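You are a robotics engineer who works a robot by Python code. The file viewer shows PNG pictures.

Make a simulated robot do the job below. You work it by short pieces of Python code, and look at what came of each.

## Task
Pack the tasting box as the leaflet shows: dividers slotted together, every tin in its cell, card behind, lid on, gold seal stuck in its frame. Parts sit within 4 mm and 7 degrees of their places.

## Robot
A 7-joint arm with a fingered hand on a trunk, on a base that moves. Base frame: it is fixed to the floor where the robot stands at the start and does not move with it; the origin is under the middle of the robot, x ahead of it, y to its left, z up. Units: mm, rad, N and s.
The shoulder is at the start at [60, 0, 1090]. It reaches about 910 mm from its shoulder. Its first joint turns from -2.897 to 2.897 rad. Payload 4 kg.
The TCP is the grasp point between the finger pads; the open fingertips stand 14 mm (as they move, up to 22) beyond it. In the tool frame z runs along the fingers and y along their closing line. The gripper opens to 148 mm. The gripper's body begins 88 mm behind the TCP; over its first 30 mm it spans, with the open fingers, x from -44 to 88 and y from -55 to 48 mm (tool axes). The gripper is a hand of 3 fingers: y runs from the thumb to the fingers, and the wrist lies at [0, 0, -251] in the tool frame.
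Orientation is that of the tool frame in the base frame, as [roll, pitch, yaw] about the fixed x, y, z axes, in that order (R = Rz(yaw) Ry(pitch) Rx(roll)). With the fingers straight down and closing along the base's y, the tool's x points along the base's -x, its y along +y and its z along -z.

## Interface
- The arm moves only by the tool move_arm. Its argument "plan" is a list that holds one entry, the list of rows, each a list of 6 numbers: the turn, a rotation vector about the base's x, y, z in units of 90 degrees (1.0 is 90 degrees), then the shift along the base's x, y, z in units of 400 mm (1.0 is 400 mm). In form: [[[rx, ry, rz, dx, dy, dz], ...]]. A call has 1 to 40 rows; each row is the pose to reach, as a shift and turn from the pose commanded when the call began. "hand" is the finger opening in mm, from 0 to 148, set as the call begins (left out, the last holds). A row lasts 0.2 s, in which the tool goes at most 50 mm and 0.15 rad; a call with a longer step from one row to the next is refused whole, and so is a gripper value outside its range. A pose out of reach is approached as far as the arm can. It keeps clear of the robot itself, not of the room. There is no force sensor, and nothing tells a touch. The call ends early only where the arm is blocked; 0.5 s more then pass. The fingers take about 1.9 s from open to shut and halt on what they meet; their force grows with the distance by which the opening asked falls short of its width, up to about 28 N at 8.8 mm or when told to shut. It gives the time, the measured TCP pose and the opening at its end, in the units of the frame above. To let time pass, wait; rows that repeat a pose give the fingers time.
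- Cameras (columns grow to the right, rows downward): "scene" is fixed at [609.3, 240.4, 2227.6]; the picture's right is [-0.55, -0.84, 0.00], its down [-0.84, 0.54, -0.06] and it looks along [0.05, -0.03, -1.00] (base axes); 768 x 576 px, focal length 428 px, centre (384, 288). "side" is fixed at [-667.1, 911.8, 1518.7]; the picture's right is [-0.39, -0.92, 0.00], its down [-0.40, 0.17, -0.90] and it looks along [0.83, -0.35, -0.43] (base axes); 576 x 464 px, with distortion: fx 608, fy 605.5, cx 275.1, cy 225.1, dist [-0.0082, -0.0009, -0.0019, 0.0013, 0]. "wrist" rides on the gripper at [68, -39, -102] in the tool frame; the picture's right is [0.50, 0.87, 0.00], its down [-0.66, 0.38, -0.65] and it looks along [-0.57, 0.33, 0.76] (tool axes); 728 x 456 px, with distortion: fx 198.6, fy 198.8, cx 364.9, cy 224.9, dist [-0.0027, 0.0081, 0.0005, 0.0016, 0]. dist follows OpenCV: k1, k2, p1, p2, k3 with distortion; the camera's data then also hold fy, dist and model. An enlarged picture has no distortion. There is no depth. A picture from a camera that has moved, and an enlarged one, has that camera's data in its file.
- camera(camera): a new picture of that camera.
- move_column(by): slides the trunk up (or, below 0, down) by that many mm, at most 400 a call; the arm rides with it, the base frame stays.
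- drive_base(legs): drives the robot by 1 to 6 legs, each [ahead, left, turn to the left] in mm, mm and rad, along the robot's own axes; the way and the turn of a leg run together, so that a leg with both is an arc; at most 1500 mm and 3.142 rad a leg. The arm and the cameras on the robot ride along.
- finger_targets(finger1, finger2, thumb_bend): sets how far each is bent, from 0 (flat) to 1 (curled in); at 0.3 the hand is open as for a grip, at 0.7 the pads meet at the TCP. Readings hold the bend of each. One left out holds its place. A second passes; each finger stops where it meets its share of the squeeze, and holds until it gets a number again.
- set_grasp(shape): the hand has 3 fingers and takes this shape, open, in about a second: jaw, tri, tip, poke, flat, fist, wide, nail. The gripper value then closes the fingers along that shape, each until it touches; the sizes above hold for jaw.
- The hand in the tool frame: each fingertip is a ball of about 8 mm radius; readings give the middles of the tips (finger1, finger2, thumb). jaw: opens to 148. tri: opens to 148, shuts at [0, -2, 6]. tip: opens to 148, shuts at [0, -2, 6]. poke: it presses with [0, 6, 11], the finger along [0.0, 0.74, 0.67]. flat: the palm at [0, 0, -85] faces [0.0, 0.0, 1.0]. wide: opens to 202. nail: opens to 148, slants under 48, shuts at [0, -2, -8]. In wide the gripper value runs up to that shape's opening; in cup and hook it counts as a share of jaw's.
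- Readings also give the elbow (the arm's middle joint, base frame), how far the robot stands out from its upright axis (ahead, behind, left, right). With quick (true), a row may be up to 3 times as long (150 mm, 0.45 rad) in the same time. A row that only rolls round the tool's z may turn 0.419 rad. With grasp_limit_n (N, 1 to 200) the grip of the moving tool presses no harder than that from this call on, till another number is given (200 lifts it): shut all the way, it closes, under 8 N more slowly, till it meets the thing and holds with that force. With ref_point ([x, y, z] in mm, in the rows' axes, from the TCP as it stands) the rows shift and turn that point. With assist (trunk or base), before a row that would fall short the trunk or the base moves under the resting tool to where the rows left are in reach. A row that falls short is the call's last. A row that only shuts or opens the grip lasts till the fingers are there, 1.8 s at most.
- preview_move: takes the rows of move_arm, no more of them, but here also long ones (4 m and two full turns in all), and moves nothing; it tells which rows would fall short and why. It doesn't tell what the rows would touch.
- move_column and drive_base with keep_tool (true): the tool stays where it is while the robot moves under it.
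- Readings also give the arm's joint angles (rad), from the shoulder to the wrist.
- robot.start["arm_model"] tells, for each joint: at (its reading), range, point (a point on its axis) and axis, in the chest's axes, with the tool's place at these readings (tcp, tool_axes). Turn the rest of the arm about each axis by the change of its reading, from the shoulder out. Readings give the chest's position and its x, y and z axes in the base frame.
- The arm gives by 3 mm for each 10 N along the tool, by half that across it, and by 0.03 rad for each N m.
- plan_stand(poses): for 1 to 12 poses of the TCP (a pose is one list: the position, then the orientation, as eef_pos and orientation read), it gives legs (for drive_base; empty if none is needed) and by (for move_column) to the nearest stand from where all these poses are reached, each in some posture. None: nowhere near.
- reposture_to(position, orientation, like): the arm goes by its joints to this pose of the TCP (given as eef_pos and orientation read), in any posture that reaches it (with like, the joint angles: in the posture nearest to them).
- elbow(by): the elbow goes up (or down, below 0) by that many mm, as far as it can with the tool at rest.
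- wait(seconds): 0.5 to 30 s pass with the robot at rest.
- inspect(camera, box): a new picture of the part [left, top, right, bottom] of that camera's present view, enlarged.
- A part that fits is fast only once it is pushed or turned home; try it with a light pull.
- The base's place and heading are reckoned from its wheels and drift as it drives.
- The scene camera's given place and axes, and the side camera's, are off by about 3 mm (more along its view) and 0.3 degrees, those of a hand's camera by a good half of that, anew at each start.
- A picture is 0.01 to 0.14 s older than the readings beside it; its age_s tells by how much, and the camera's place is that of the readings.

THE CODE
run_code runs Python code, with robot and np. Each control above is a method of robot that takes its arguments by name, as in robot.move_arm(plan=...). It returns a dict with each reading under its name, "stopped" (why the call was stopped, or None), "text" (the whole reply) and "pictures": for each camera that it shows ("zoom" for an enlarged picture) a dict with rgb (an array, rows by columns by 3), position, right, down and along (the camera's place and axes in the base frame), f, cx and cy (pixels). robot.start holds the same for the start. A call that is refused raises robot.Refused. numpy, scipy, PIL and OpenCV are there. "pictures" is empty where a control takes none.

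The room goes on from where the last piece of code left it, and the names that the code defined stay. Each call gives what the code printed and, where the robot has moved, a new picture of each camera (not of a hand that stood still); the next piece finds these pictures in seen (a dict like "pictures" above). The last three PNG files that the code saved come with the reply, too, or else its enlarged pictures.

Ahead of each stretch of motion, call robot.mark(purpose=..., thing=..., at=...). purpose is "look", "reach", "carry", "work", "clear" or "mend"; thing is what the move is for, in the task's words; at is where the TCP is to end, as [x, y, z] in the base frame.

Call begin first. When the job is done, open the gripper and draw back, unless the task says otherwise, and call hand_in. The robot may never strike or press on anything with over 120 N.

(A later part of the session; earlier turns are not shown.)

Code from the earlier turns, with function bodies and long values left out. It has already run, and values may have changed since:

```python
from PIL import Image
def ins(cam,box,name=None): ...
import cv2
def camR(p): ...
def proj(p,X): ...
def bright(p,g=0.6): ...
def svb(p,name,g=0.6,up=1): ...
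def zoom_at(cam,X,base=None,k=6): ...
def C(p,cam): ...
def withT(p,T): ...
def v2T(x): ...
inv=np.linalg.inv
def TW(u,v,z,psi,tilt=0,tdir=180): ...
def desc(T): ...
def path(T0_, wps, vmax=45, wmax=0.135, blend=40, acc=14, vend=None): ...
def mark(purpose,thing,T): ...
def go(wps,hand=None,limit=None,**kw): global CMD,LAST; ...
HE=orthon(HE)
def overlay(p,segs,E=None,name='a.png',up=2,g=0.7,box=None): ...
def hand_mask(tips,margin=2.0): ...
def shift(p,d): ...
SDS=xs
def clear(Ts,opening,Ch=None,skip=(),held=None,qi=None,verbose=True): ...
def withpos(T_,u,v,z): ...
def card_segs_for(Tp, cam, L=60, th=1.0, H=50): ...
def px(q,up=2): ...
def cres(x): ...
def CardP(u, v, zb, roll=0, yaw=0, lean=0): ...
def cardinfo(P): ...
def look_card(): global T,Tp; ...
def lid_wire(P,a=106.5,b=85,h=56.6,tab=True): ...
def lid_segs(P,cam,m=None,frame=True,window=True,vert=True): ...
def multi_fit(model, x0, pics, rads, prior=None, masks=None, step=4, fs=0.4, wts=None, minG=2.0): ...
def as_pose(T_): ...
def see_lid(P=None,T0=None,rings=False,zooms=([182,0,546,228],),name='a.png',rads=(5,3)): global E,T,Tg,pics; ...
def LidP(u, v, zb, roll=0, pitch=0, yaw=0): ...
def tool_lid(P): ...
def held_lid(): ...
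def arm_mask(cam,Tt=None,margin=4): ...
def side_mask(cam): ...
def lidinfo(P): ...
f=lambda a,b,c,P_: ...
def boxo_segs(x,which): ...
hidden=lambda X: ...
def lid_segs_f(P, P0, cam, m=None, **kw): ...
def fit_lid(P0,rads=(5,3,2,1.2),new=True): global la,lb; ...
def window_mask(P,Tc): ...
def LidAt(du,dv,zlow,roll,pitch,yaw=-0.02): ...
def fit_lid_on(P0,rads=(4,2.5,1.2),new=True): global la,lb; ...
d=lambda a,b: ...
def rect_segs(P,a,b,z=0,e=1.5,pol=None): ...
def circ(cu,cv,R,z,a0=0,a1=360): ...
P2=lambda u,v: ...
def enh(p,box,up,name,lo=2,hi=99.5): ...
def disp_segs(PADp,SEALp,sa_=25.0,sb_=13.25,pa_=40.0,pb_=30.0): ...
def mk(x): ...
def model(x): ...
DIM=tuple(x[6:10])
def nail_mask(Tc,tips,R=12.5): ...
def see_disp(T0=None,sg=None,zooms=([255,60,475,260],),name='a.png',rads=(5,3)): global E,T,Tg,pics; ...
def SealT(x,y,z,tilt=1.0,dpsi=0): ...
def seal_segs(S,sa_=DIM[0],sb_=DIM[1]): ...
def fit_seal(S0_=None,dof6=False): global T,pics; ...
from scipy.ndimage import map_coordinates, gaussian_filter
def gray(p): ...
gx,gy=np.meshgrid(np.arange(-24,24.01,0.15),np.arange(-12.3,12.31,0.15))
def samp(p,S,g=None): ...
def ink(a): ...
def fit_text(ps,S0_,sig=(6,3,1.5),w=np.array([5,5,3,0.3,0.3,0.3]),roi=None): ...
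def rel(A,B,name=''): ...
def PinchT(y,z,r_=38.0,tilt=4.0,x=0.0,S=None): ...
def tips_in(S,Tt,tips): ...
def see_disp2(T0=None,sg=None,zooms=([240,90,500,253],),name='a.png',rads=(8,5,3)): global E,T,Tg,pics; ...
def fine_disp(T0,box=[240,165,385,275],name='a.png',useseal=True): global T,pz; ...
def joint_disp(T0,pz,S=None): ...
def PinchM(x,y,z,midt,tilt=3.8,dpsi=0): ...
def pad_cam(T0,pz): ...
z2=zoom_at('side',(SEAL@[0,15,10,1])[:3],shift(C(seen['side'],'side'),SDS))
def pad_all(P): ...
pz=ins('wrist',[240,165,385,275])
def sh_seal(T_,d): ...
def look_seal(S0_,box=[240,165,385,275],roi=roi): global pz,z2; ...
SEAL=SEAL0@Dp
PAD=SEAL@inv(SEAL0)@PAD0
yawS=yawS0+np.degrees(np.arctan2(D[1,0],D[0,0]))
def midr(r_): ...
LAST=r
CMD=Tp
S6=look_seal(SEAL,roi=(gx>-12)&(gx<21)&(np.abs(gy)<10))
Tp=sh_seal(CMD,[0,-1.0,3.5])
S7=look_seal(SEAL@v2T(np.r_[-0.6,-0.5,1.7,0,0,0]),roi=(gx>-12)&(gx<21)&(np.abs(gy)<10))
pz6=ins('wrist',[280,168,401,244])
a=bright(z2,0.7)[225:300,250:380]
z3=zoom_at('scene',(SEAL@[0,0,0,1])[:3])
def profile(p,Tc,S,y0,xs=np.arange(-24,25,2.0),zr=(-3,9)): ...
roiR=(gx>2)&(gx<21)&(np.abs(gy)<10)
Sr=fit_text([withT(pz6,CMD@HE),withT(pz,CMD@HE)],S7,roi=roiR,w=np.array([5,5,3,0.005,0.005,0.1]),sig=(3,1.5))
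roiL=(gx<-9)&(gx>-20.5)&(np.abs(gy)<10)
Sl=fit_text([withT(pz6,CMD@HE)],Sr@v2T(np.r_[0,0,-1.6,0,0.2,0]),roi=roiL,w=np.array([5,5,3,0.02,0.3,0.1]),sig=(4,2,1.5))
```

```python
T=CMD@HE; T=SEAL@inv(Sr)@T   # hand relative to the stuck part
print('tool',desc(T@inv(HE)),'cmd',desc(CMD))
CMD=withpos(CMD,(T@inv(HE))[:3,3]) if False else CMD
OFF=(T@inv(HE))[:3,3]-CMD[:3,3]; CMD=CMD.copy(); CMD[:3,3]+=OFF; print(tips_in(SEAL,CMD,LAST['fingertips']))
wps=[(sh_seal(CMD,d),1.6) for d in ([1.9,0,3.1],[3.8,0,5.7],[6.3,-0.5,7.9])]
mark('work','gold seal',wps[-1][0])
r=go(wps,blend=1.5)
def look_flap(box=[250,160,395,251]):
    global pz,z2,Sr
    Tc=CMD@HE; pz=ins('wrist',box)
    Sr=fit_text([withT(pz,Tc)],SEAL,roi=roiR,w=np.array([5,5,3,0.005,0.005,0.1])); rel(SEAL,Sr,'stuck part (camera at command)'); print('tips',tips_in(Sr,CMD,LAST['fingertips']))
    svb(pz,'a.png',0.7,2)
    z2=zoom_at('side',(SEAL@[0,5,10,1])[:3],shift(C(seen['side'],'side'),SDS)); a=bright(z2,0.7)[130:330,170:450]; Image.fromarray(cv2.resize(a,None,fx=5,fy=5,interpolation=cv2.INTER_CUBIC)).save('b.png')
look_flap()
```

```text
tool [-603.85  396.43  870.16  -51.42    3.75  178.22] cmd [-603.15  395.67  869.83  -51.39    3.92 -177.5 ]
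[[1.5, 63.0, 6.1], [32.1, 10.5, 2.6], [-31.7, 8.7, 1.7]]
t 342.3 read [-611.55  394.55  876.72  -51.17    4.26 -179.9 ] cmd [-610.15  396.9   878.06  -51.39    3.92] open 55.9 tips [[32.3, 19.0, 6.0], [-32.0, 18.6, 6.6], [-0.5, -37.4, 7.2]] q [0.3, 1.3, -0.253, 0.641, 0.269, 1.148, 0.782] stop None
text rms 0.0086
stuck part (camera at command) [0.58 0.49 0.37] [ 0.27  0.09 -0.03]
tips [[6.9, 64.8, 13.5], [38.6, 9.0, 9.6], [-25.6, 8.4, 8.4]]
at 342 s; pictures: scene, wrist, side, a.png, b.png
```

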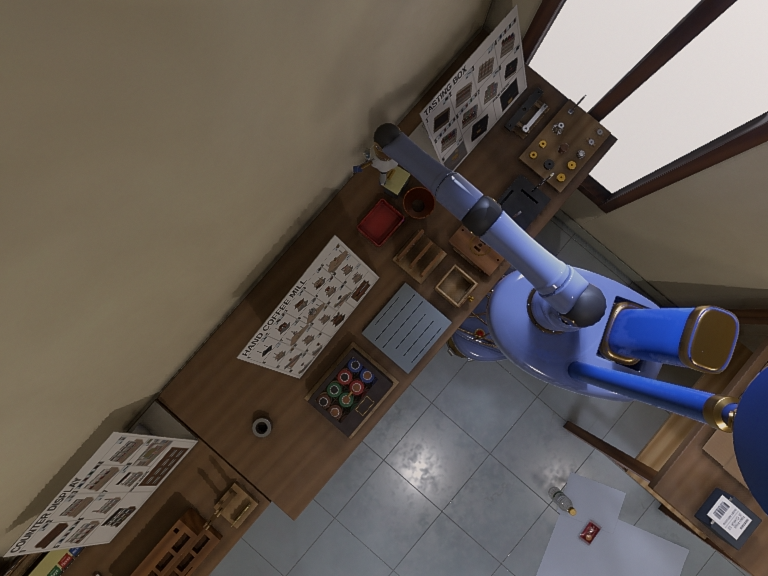

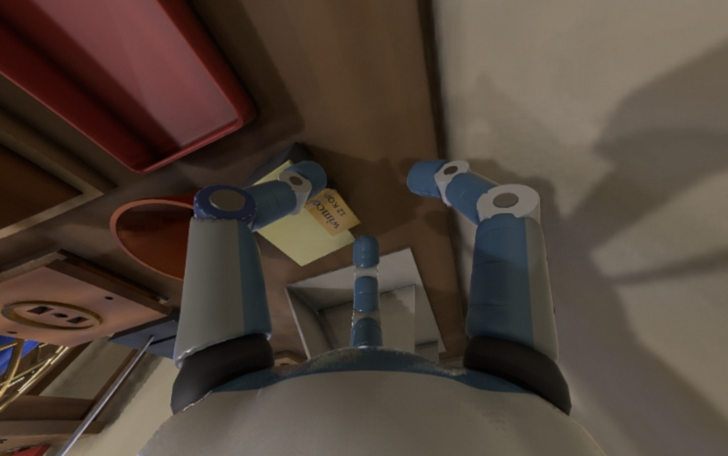

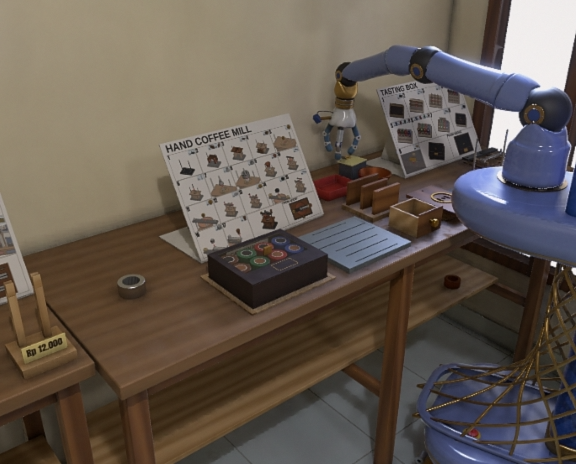

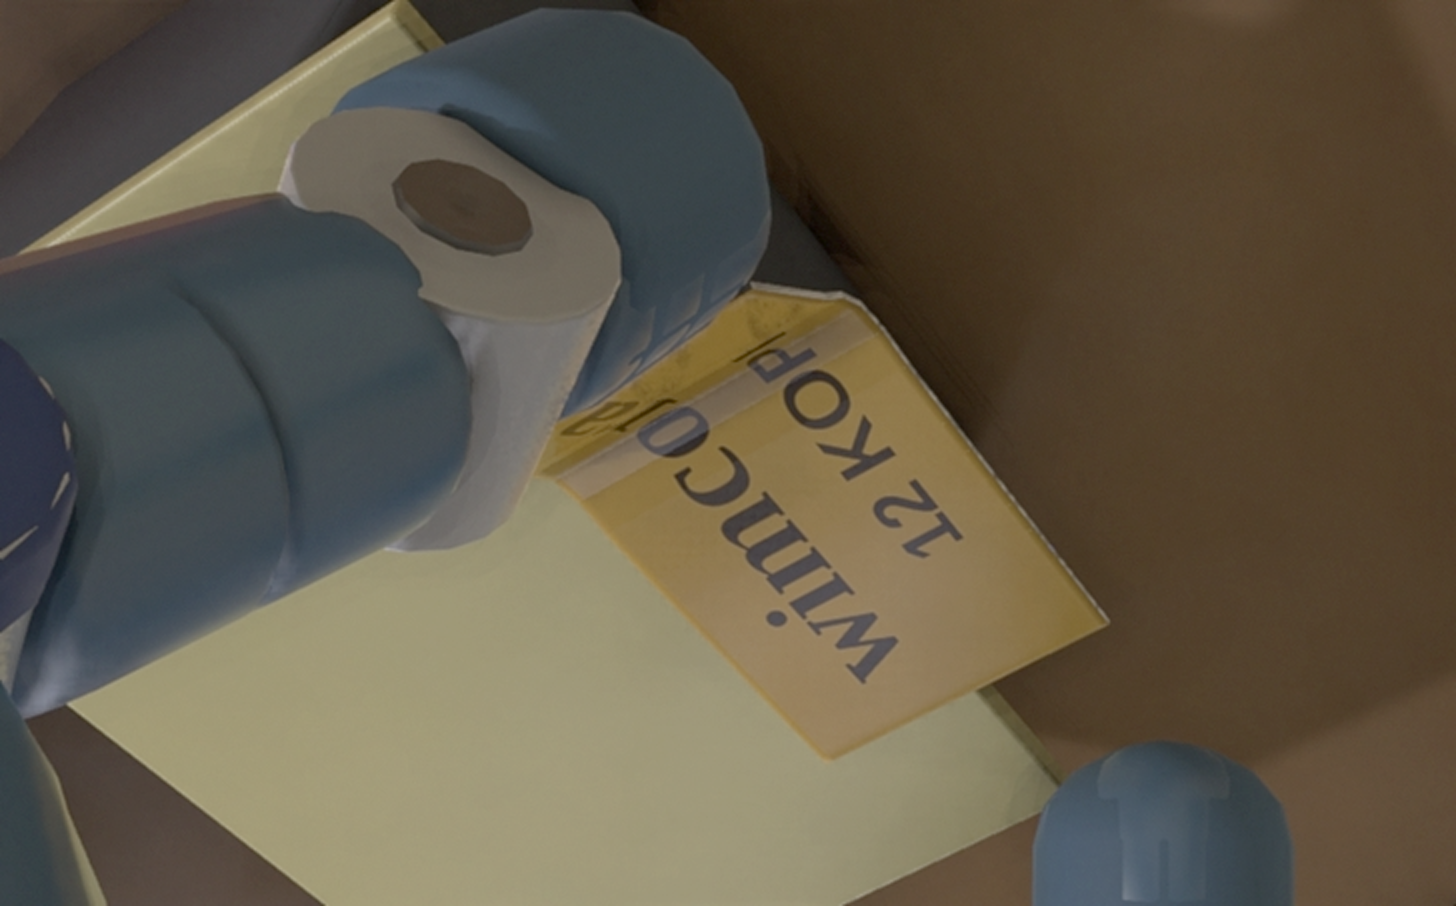

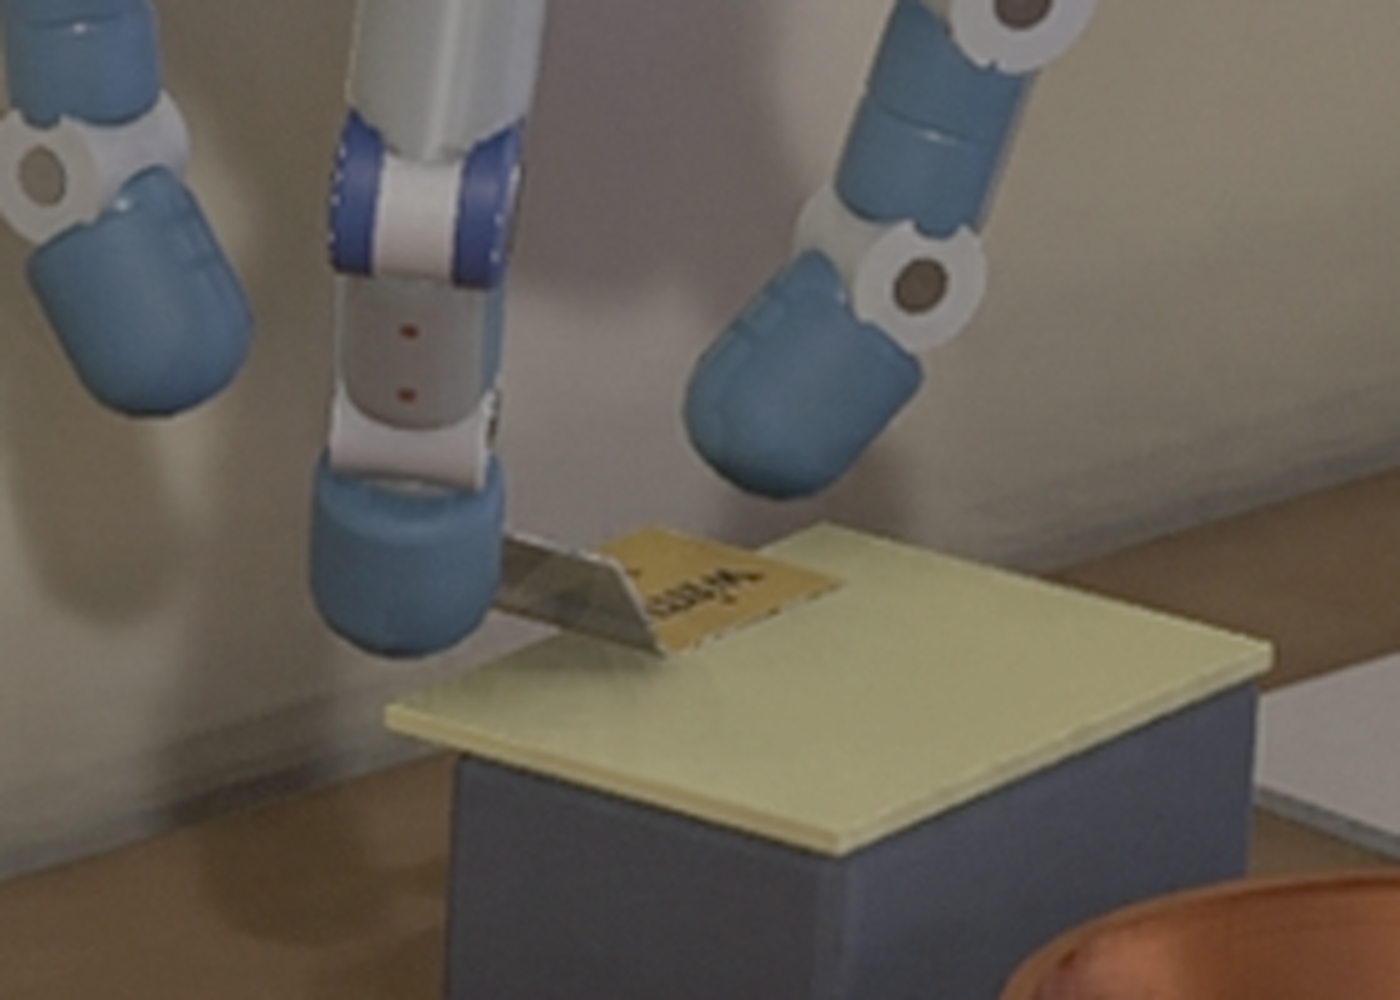

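```python
def resync():
    global CMD
    T_=SEAL@inv(Sr)@CMD; CMD=CMD.copy(); 
    mid=CMD@np.array([0,-20,6,1.]); mid2=T_@np.array([0,-20,6,1.]); CMD[:3,3]+=(mid2-mid)[:3]
resync()
def ThumbT(x,y,z,r_):
    Tt=TW(0,0,0,yawS-90,0,0); Tt[:3,3]=(SEAL@[x,y,z,1])[:3]-Tt[:3,:3]@np.array([0,-r_,6.0]); return Tt
Tp=ThumbT(-22.5,0.5,10.0,31); print(desc(Tp))
Ts=path(CMD,[(Tp,24)])
tp46=[[26.8,15.5,6],[-26.8,15.5,6],[0,-31,6]]
for T_ in Ts: print(tips_in(SEAL,T_,tp46))
clear(Ts,50,skip=('pad',))
```

```text
[-615.63  370.52  876.5   -81.26    0.      0.  ]
[[7.7, 56.7, 13.0], [33.0, 9.5, 10.2], [-20.7, 11.2, 9.9]]
[[9.9, 53.2, 12.6], [32.1, 4.5, 10.1], [-21.3, 9.7, 9.9]]
[[12.3, 49.5, 12.2], [31.1, -0.7, 10.1], [-21.9, 8.1, 10.0]]
[[14.6, 45.5, 11.8], [30.0, -5.8, 10.0], [-22.3, 6.6, 10.0]]
[[16.9, 41.5, 11.4], [28.7, -10.8, 10.0], [-22.5, 5.1, 10.0]]
[[19.2, 37.3, 11.0], [27.4, -15.7, 10.0], [-22.7, 3.7, 10.1]]
[[21.3, 32.9, 10.5], [25.9, -20.5, 10.0], [-22.7, 2.3, 10.0]]
[[23.2, 29.0, 10.2], [24.6, -24.6, 10.0], [-22.6, 1.0, 10.0]]
[[24.0, 27.3, 10.0], [24.0, -26.3, 10.0], [-22.5, 0.5, 10.0]]
ik err 0.0 q4 min 0.61 q7 0.89 1.39 [((17.1, 8, 73), 'wall')]
at 342 s; pictures: none, as the robot has not moved
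```

```python
mark('reach','gold seal',ThumbT(-16.5,0.5,10,8))
r=go([(Tp,26)],hand=46)
look_flap([262,165,407,256])
```

```text
t 344.4 read [-617.73  370.69  874.42  -80.66    0.53  159.48] cmd [-615.63  370.52  876.5   -81.26    0.  ] open 46.4 tips [[27.5, 16.0, 5.6], [-26.8, 15.4, 5.8], [-0.1, -31.1, 5.5]] q [0.269, 1.253, -0.328, 0.756, 0.337, 1.161, 1.251] stop None
text rms 0.1004
stuck part (camera at command) [ 1.04 -0.57  2.  ] [-1.89  8.54 -0.01]
tips [[21.9, 28.2, 12.7], [21.5, -26.0, 10.7], [-24.6, 0.7, 4.9]]
at 344 s; pictures: scene, wrist, side, a.png, b.png
```

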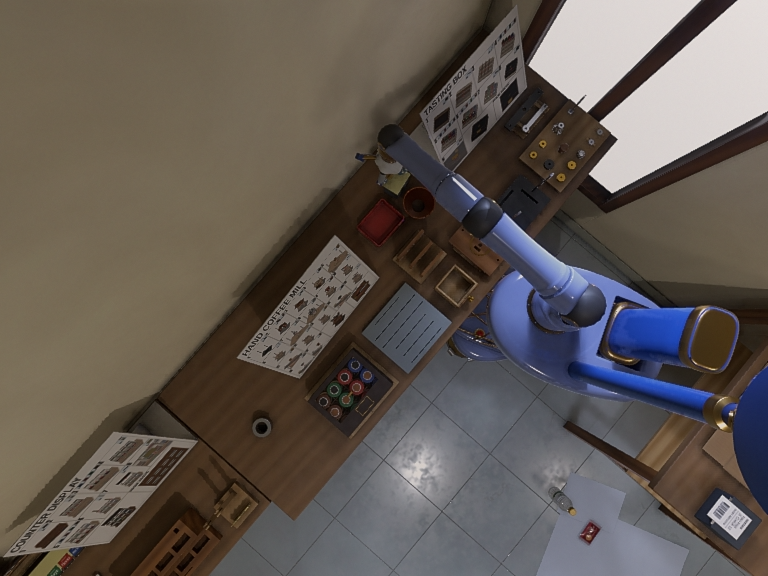

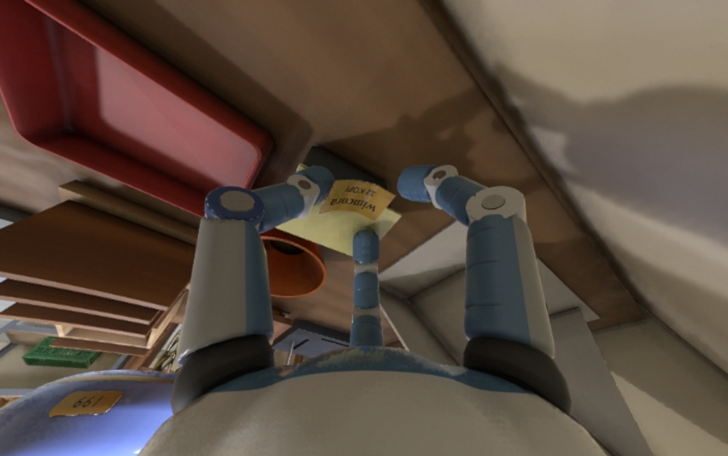

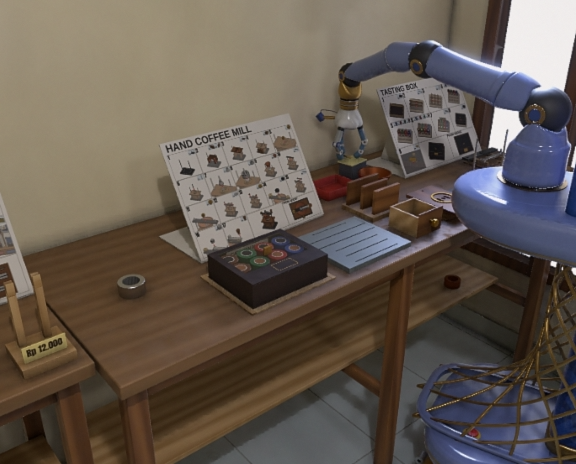

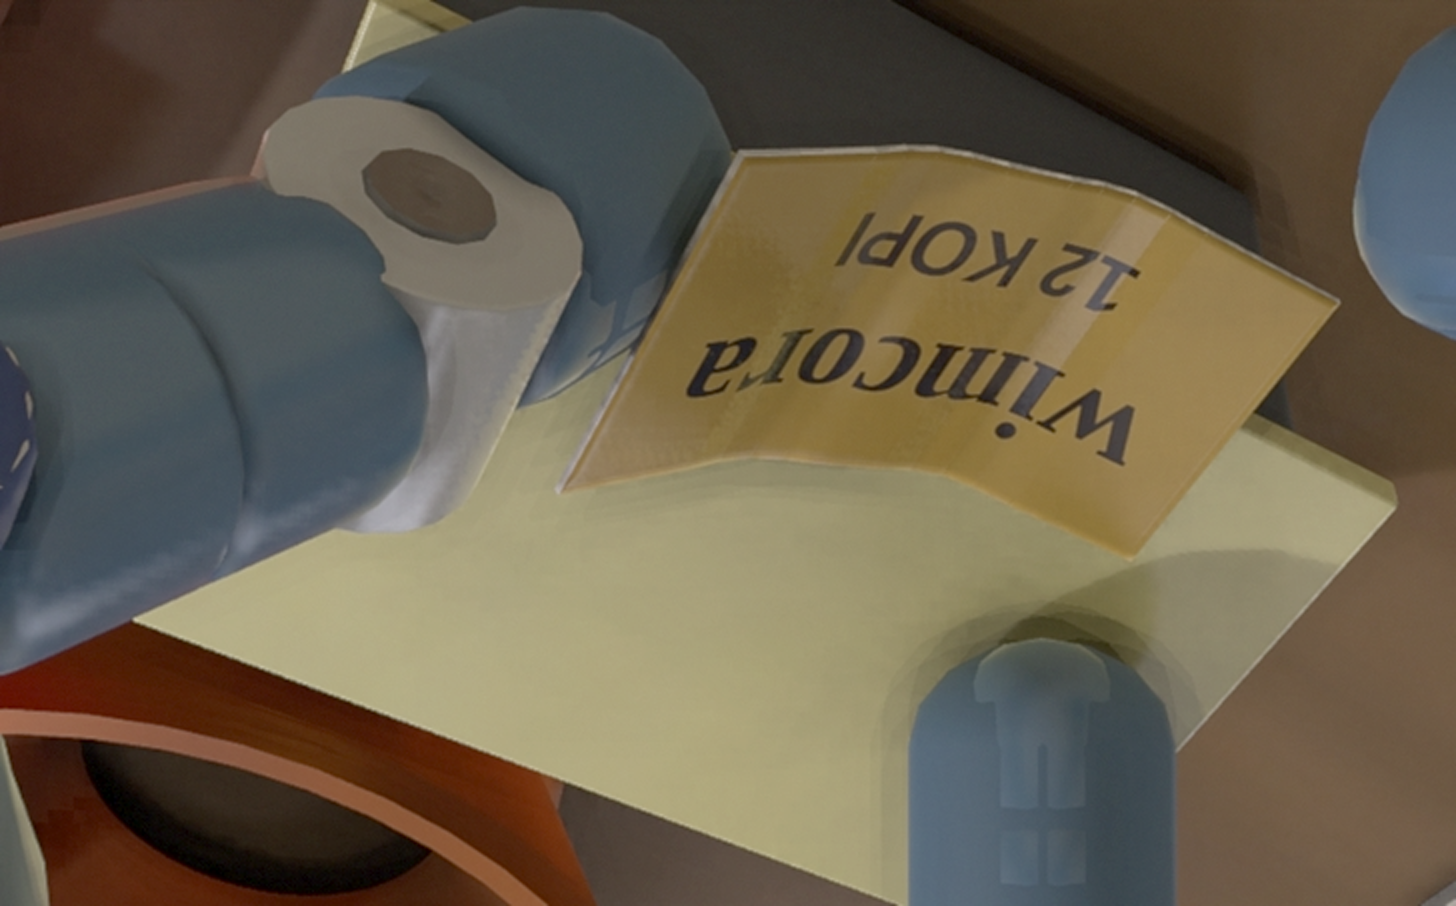

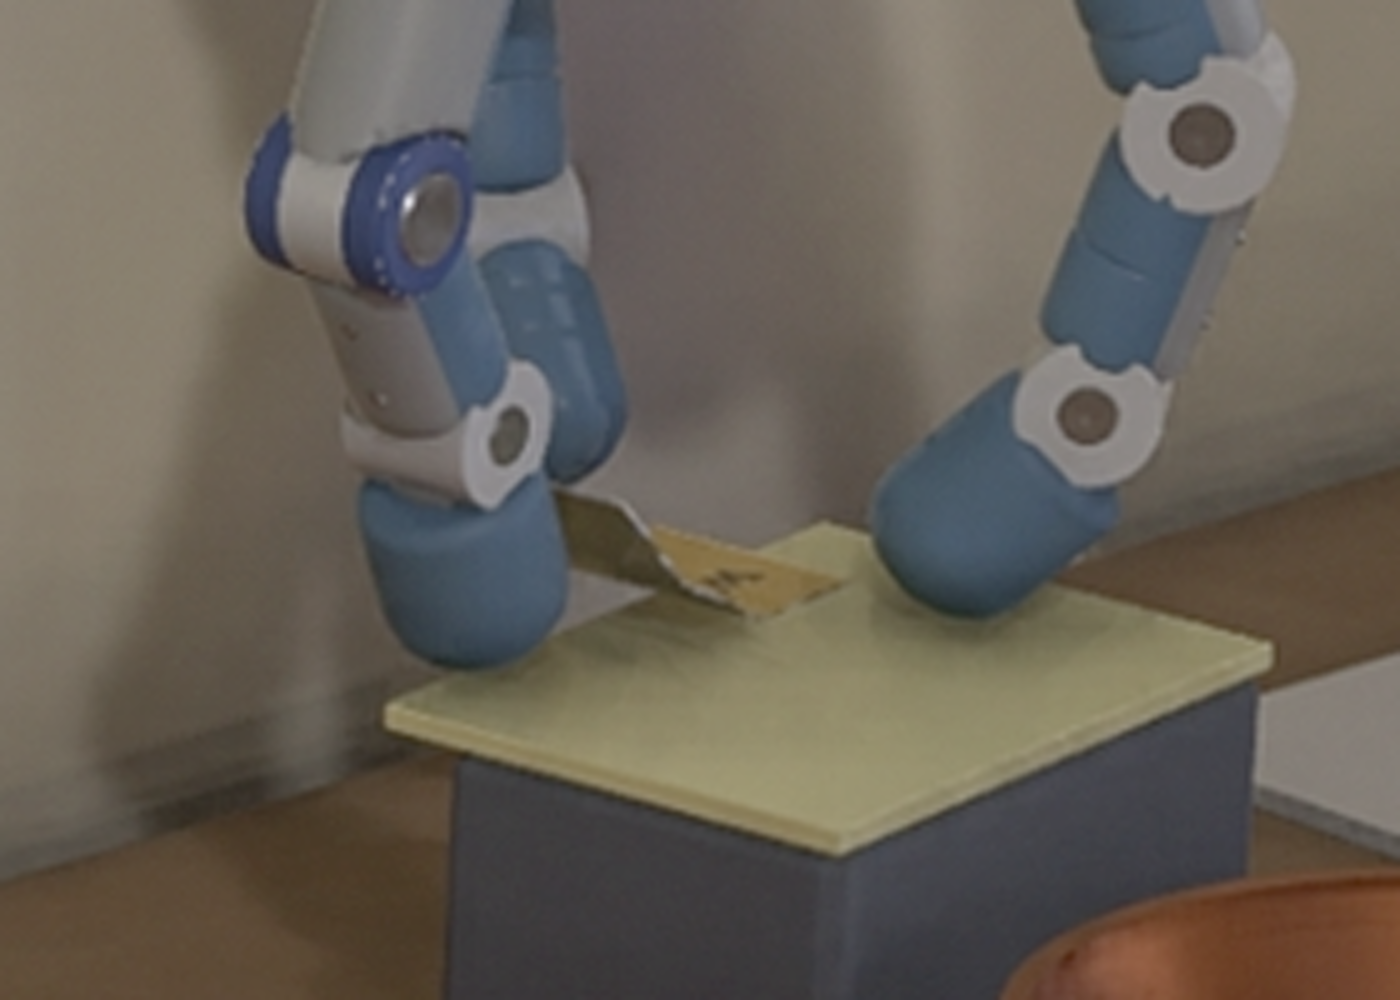

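```python
def chain(th2,th1,L=16.67,x2=8.33):
    h2=np.array([x2,-0.3]); h1=h2+L*np.array([-np.cos(th2),np.sin(th2)]); e=h1+L*np.array([-np.cos(th1+th2),np.sin(th1+th2)]); return h2,h1,e
def cam_by_pad(T0,pz):
    mm=hand_mask(LAST['fingertips'],0.3)(T0); f=lambda P,x,y,z=0:(P@[x,y,z,1])[:3]; ex,ey=SEAL[:3,0],SEAL[:3,1]
    sg=disp_segs(PAD,SEAL,*DIM); sg=[sg[0],sg[2],(f(SEAL,25.2,-12.5),f(SEAL,25.2,-1.5),(-ex,np.array([0,-0.3,-1.0]))),(f(SEAL,25.2,2.5),f(SEAL,25.2,12.5),(-ex,np.array([1,0.7,0.0]))),(f(SEAL,14,-13.5),f(SEAL,24,-13.5),(ey,np.array([0,-0.3,-1.0])))]
    x,E,s=multi_fit(lambda x:[(withT(pz,T0@v2T(x)),sg)],np.zeros(6),[pz],(14,8,4,2),prior=lambda x:0.3*np.r_[x[:3]/2,x[3:6]/0.004],masks=[mm],step=1)
    T_=T0@v2T(x); overlay(withT(pz,T_),sg,E[0],'c.png',up=2); print('tool',desc(T_@inv(HE)),'tips',tips_in(SEAL,T_@inv(HE),LAST['fingertips'])); return T_
T=cam_by_pad(CMD@HE,pz)
def on_y(p,uv,y0,S=None):
    S=SEAL if S is None else S
    d=camR(p).T@np.array([(uv[0]-p['cx'])/p['f'],(uv[1]-p['cy'])/p['f'],1]); o=(inv(S)@np.r_[p['position'],1])[:3]; d=S[:3,:3].T@d
    return (o+d*(y0-o[1])/d[1]).round(1)
c=withT(pz,T); h=lambda a,b:((a+0.5)/2-0.5,(b+0.5)/2-0.5)
print('far',[on_y(c,h(*q),13.4).tolist() for q in [(738,154),(830,153),(915,150),(1010,166),(1100,187),(1170,215),(1338,302)]])
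print('near',[on_y(c,h(*q),-13.4).tolist() for q in [(562,492),(650,472),(750,458),(840,464),(930,470),(1000,497),(1131,560)]])
cs=shift(C(z2,'side'),SDS); h5=lambda a,b:((a+0.5)/5-0.5+170,(b+0.5)/5-0.5+130)
print('side near',[on_y(cs,h5(*q),-13.4).tolist() for q in [(622,500),(680,580),(755,614),(848,580)]])
```

```text
fit n [122] med 0.061
tool [-614.89  370.21  875.45  -80.71    0.39  136.07] tips [[23.5, 28.0, 9.5], [23.4, -26.3, 9.1], [-23.3, -0.1, 9.3]]
far [[-18.3, 13.4, 19.9], [-13.2, 13.4, 14.9], [-7.9, 13.4, 9.5], [-1.3, 13.4, 5.4], [5.5, 13.4, 1.9], [11.0, 13.4, 0.6], [24.9, 13.4, 0.2]]
near [[-17.9, -13.4, 19.6], [-12.8, -13.4, 14.2], [-6.3, -13.4, 8.3], [0.3, -13.4, 4.6], [7.4, -13.4, 0.6], [13.4, -13.4, -0.1], [25.0, -13.4, 0.3]]
side near [[-19.5, -13.4, 19.7], [-8.0, -13.4, 7.6], [6.3, -13.4, 0.0], [23.6, -13.4, -0.5]]
at 344 s; pictures: c.png
```

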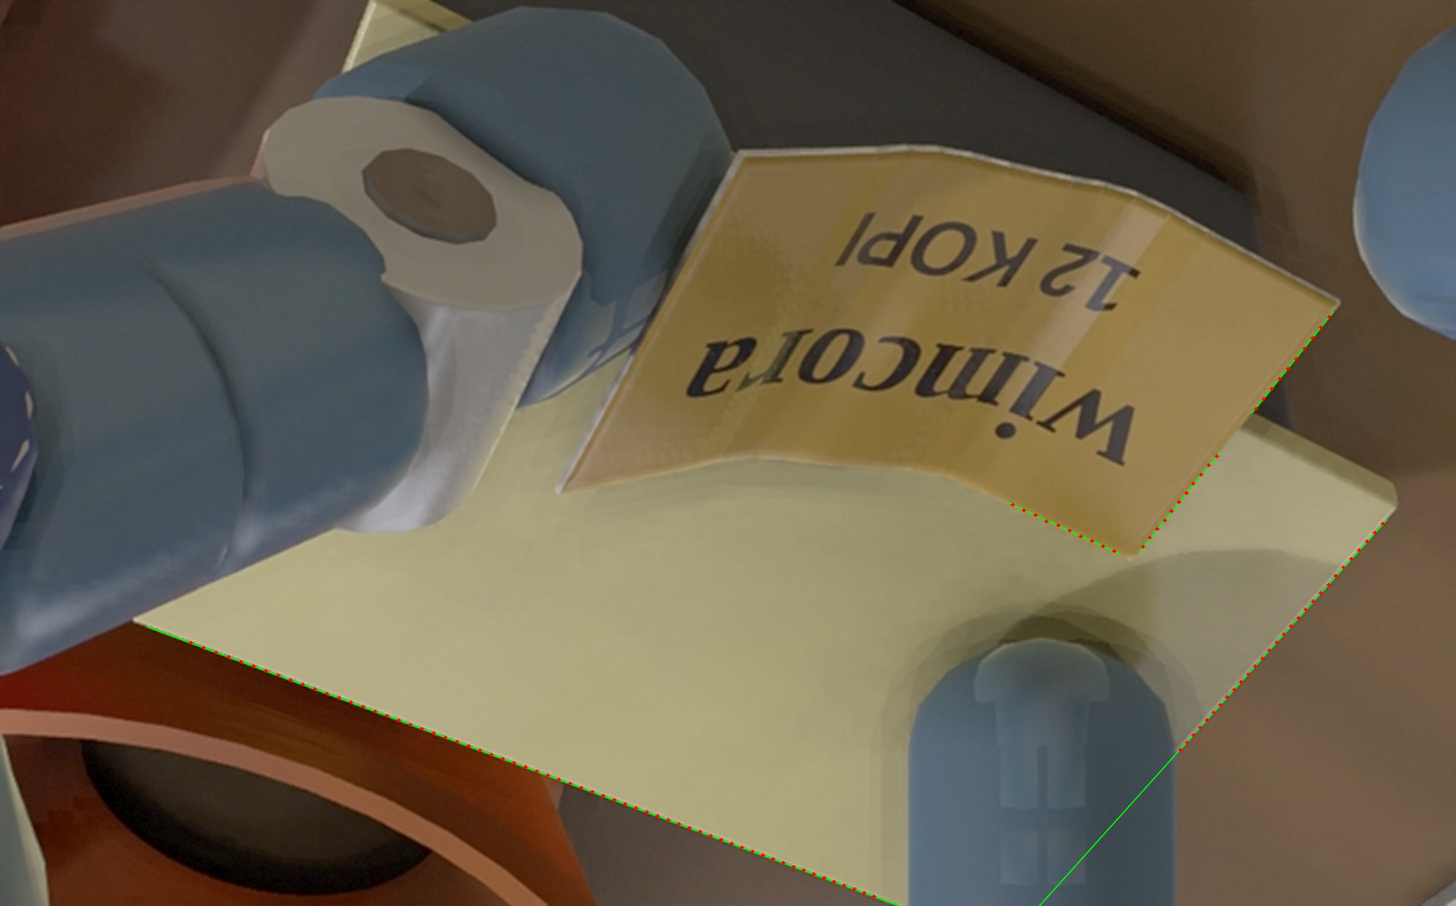

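```python
th2g,th1g=np.meshgrid(np.radians(np.arange(0,90,1.0)),np.radians(np.arange(-30,100,1.0)))
ss=np.linspace(0,1,18)
H1=np.stack([8.33-16.67*np.cos(th2g),-0.3+16.67*np.sin(th2g)],-1); EE=H1+16.67*np.stack([-np.cos(th1g+th2g),np.sin(th1g+th2g)],-1); H2=np.zeros_like(H1)+[8.33,-0.3]
PTS=np.concatenate([H2[...,None,:]+ss[:,None]*(H1-H2)[...,None,:],H1[...,None,:]+ss[:,None]*(EE-H1)[...,None,:]],-2)
def side_of(c):
    d=np.linalg.norm(PTS-c,axis=-1); j=d.argmin(-1); P=np.take_along_axis(PTS,j[...,None,None],-2)[...,0,:]; a=np.where(j<18,th2g,th1g+th2g)
    return d.min(-1),np.sign((c-P)[...,0]*np.sin(a)+(c-P)[...,1]*np.cos(a)),j
def sim(x0,z0,r_,tau=0):
    # x0,z0: point on the axis at the tips' level; tau: wrist leans to -x
    t=np.radians(tau); ey=np.array([np.cos(t),np.sin(t)]); up=np.array([-np.sin(t),np.cos(t)]); o=np.array([x0,z0])
    f=(82-r_)/62; th=o-r_*ey; dj=o-(79.3-50*f)*ey+(6+12-3*f)*up
    pen=np.zeros(th2g.shape)
    for k in np.linspace(0,1,6):
        d,s,_=side_of(th+k*(dj-th)); pen+=np.maximum(0,8.5+0.5*k-np.where((k==0)&(s>0),-d,d))**2
    c=o+r_/2*ey; dy=max(0,0.866*r_-13.5)
    if dy<8:
        d,s,j=side_of(c); pen+=2*np.maximum(0,np.sqrt(8**2-dy**2)-np.where(s<0,-d,d))**2
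    Eg=th1g**2+th2g**2+1.0*pen; i=np.unravel_index(Eg.argmin(),Eg.shape); d,s,j=side_of(o+0.0*ey)
    return round(np.degrees(th2g[i])),round(np.degrees(th1g[i])),'s',round(float((j[i]-18)*0.98),1),'end',EE[i].round(1).tolist()
print('now',sim(7.7,9.3,31))
for (xf,zf,tau) in ((-4,17,0),(-5,17,0),(-6,16,0),(-8,17,10),(-9,17,20)):
    print(xf,zf,tau)
    for r_ in (27,23,19,15,11,8):
        a=(31-r_)/23; print('   ',r_,sim(7.7+(xf-7.7)*min(1,a*1.3),9.3+(zf-9.3)*min(1,a*1.3),r_,tau*a))
```

```text
now (29, 15, 's', -12.7, 'end', [-18.2, 19.4])
-4 17 0
    27 (32, 15, 's', -8.8, 'end', [-17.2, 20.7])
    23 (34, 17, 's', -5.9, 'end', [-16.0, 22.0])
    19 (37, 18, 's', 1.0, 'end', [-14.5, 23.4])
    15 (40, 19, 's', 3.9, 'end', [-13.0, 24.7])
    11 (37, 41, 's', 6.9, 'end', [-8.4, 26.0])
    8 (29, 61, 's', 8.8, 'end', [-6.2, 24.5])
-5 17 0
    27 (31, 16, 's', -8.8, 'end', [-17.3, 20.5])
    23 (32, 19, 's', -4.9, 'end', [-16.3, 21.5])
    19 (36, 18, 's', 2.0, 'end', [-15.0, 23.0])
    15 (38, 20, 's', 4.9, 'end', [-13.6, 24.1])
    11 (33, 44, 's', 7.8, 'end', [-9.4, 25.0])
    8 (21, 69, 's', 11.8, 'end', [-7.2, 22.3])
-6 16 0
    27 (31, 15, 's', -8.8, 'end', [-17.5, 20.3])
    23 (32, 17, 's', -4.9, 'end', [-16.7, 21.1])
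    19 (34, 18, 's', 1.0, 'end', [-15.8, 22.2])
    15 (36, 19, 's', 4.9, 'end', [-14.7, 23.2])
    11 (27, 50, 's', 8.8, 'end', [-10.3, 23.5])
    8 (19, 67, 's', 10.8, 'end', [-8.6, 21.8])
-8 17 10
    27 (30, 14, 's', -8.8, 'end', [-18.1, 19.6])
    23 (30, 16, 's', -4.9, 'end', [-17.7, 20.0])
    19 (31, 17, 's', 2.9, 'end', [-17.1, 20.7])
    15 (34, 15, 's', 5.9, 'end', [-16.4, 21.6])
    11 (26, 42, 's', 9.8, 'end', [-12.9, 22.5])
    8 (13, 67, 's', 13.7, 'end', [-10.8, 19.9])
-9 17 20
    27 (28, 15, 's', -8.8, 'end', [-18.6, 18.9])
    23 (28, 15, 's', -3.9, 'end', [-18.6, 18.9])
    19 (29, 15, 's', 2.9, 'end', [-18.2, 19.4])
    15 (31, 15, 's', 6.9, 'end', [-17.5, 20.3])
    11 (28, 32, 's', 9.8, 'end', [-14.7, 22.0])
    8 (51, 97, 's', -1.0, 'end', [12.0, 21.5])
at 344 s; pictures: none, as the robot has not moved
```

```python
CMD=T@inv(HE)
def AxT(x,z,tau,y=0.3):
    Tt=TW(0,0,0,yawS-90,tau,yawS+90); Tt[:3,3]=(SEAL@[x,y,z,1])[:3]-Tt[:3,:3]@np.array([0,0,5.8]); return Tt
print(sim(3.0,12.8,25,3),sim(-1.6,15.5,19,6),sim(-5.2,17.3,13,9),sim(-7,18.2,8,12))
for (x_,z_,ta,op) in ((3.0,12.8,3,34),(-1.6,15.5,6,22)):
    T1=AxT(x_,z_,ta); Ts=path(CMD,[(T1,45)],acc=60); print(len(Ts))
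    r=go([(T1,45)],hand=op,acc=60)
pz=ins('wrist',[262,165,407,256]); svb(pz,'a.png',0.7,2)
T=cam_by_pad(CMD@HE,pz)
z2=zoom_at('side',(SEAL@[0,5,10,1])[:3],shift(C(seen['side'],'side'),SDS)); a=bright(z2,0.7)[130:330,170:450]; Image.fromarray(cv2.resize(a,None,fx=5,fy=5,interpolation=cv2.INTER_CUBIC)).save('b.png')
```

```text
(29, 19, 's', -6.9, 'end', [-17.4, 20.2]) (33, 18, 's', 2.9, 'end', [-16.1, 21.7]) (39, 18, 's', 5.9, 'end', [-13.7, 24.2]) (56, 99, 's', -1.0, 'end', [14.1, 20.6])
1
t 345.1 read [-613.51  368.91  878.72  -81.12    2.73  102.49] cmd [-609.93  369.44  879.09  -81.26    3.  ] open 36.6 tips [[22.1, 12.9, 5.2], [-23.3, 13.0, 5.5], [0.2, -24.5, 6.0]] q [0.23, 1.237, -0.354, 0.782, 0.316, 1.15, 1.29] stop None
1
t 346.2 read [-610.04  369.42  881.12  -81.3     5.6   101.05] cmd [-605.08  368.69  881.77  -81.26    6.  ] open 21.7 tips [[15.9, 9.4, 5.9], [-16.2, 9.0, 6.7], [0.4, -18.1, 6.2]] q [0.19, 1.23, -0.382, 0.806, 0.29, 1.131, 1.325] stop None
fit n [104] med 0.056
tool [-606.96  368.97  881.12  -81.53    5.45   95.07] tips [[9.7, 16.1, 15.6], [9.2, -16.0, 14.9], [-17.7, 0.7, 12.7]]
at 346 s; pictures: scene, wrist, side, a.png, c.png, b.png
```

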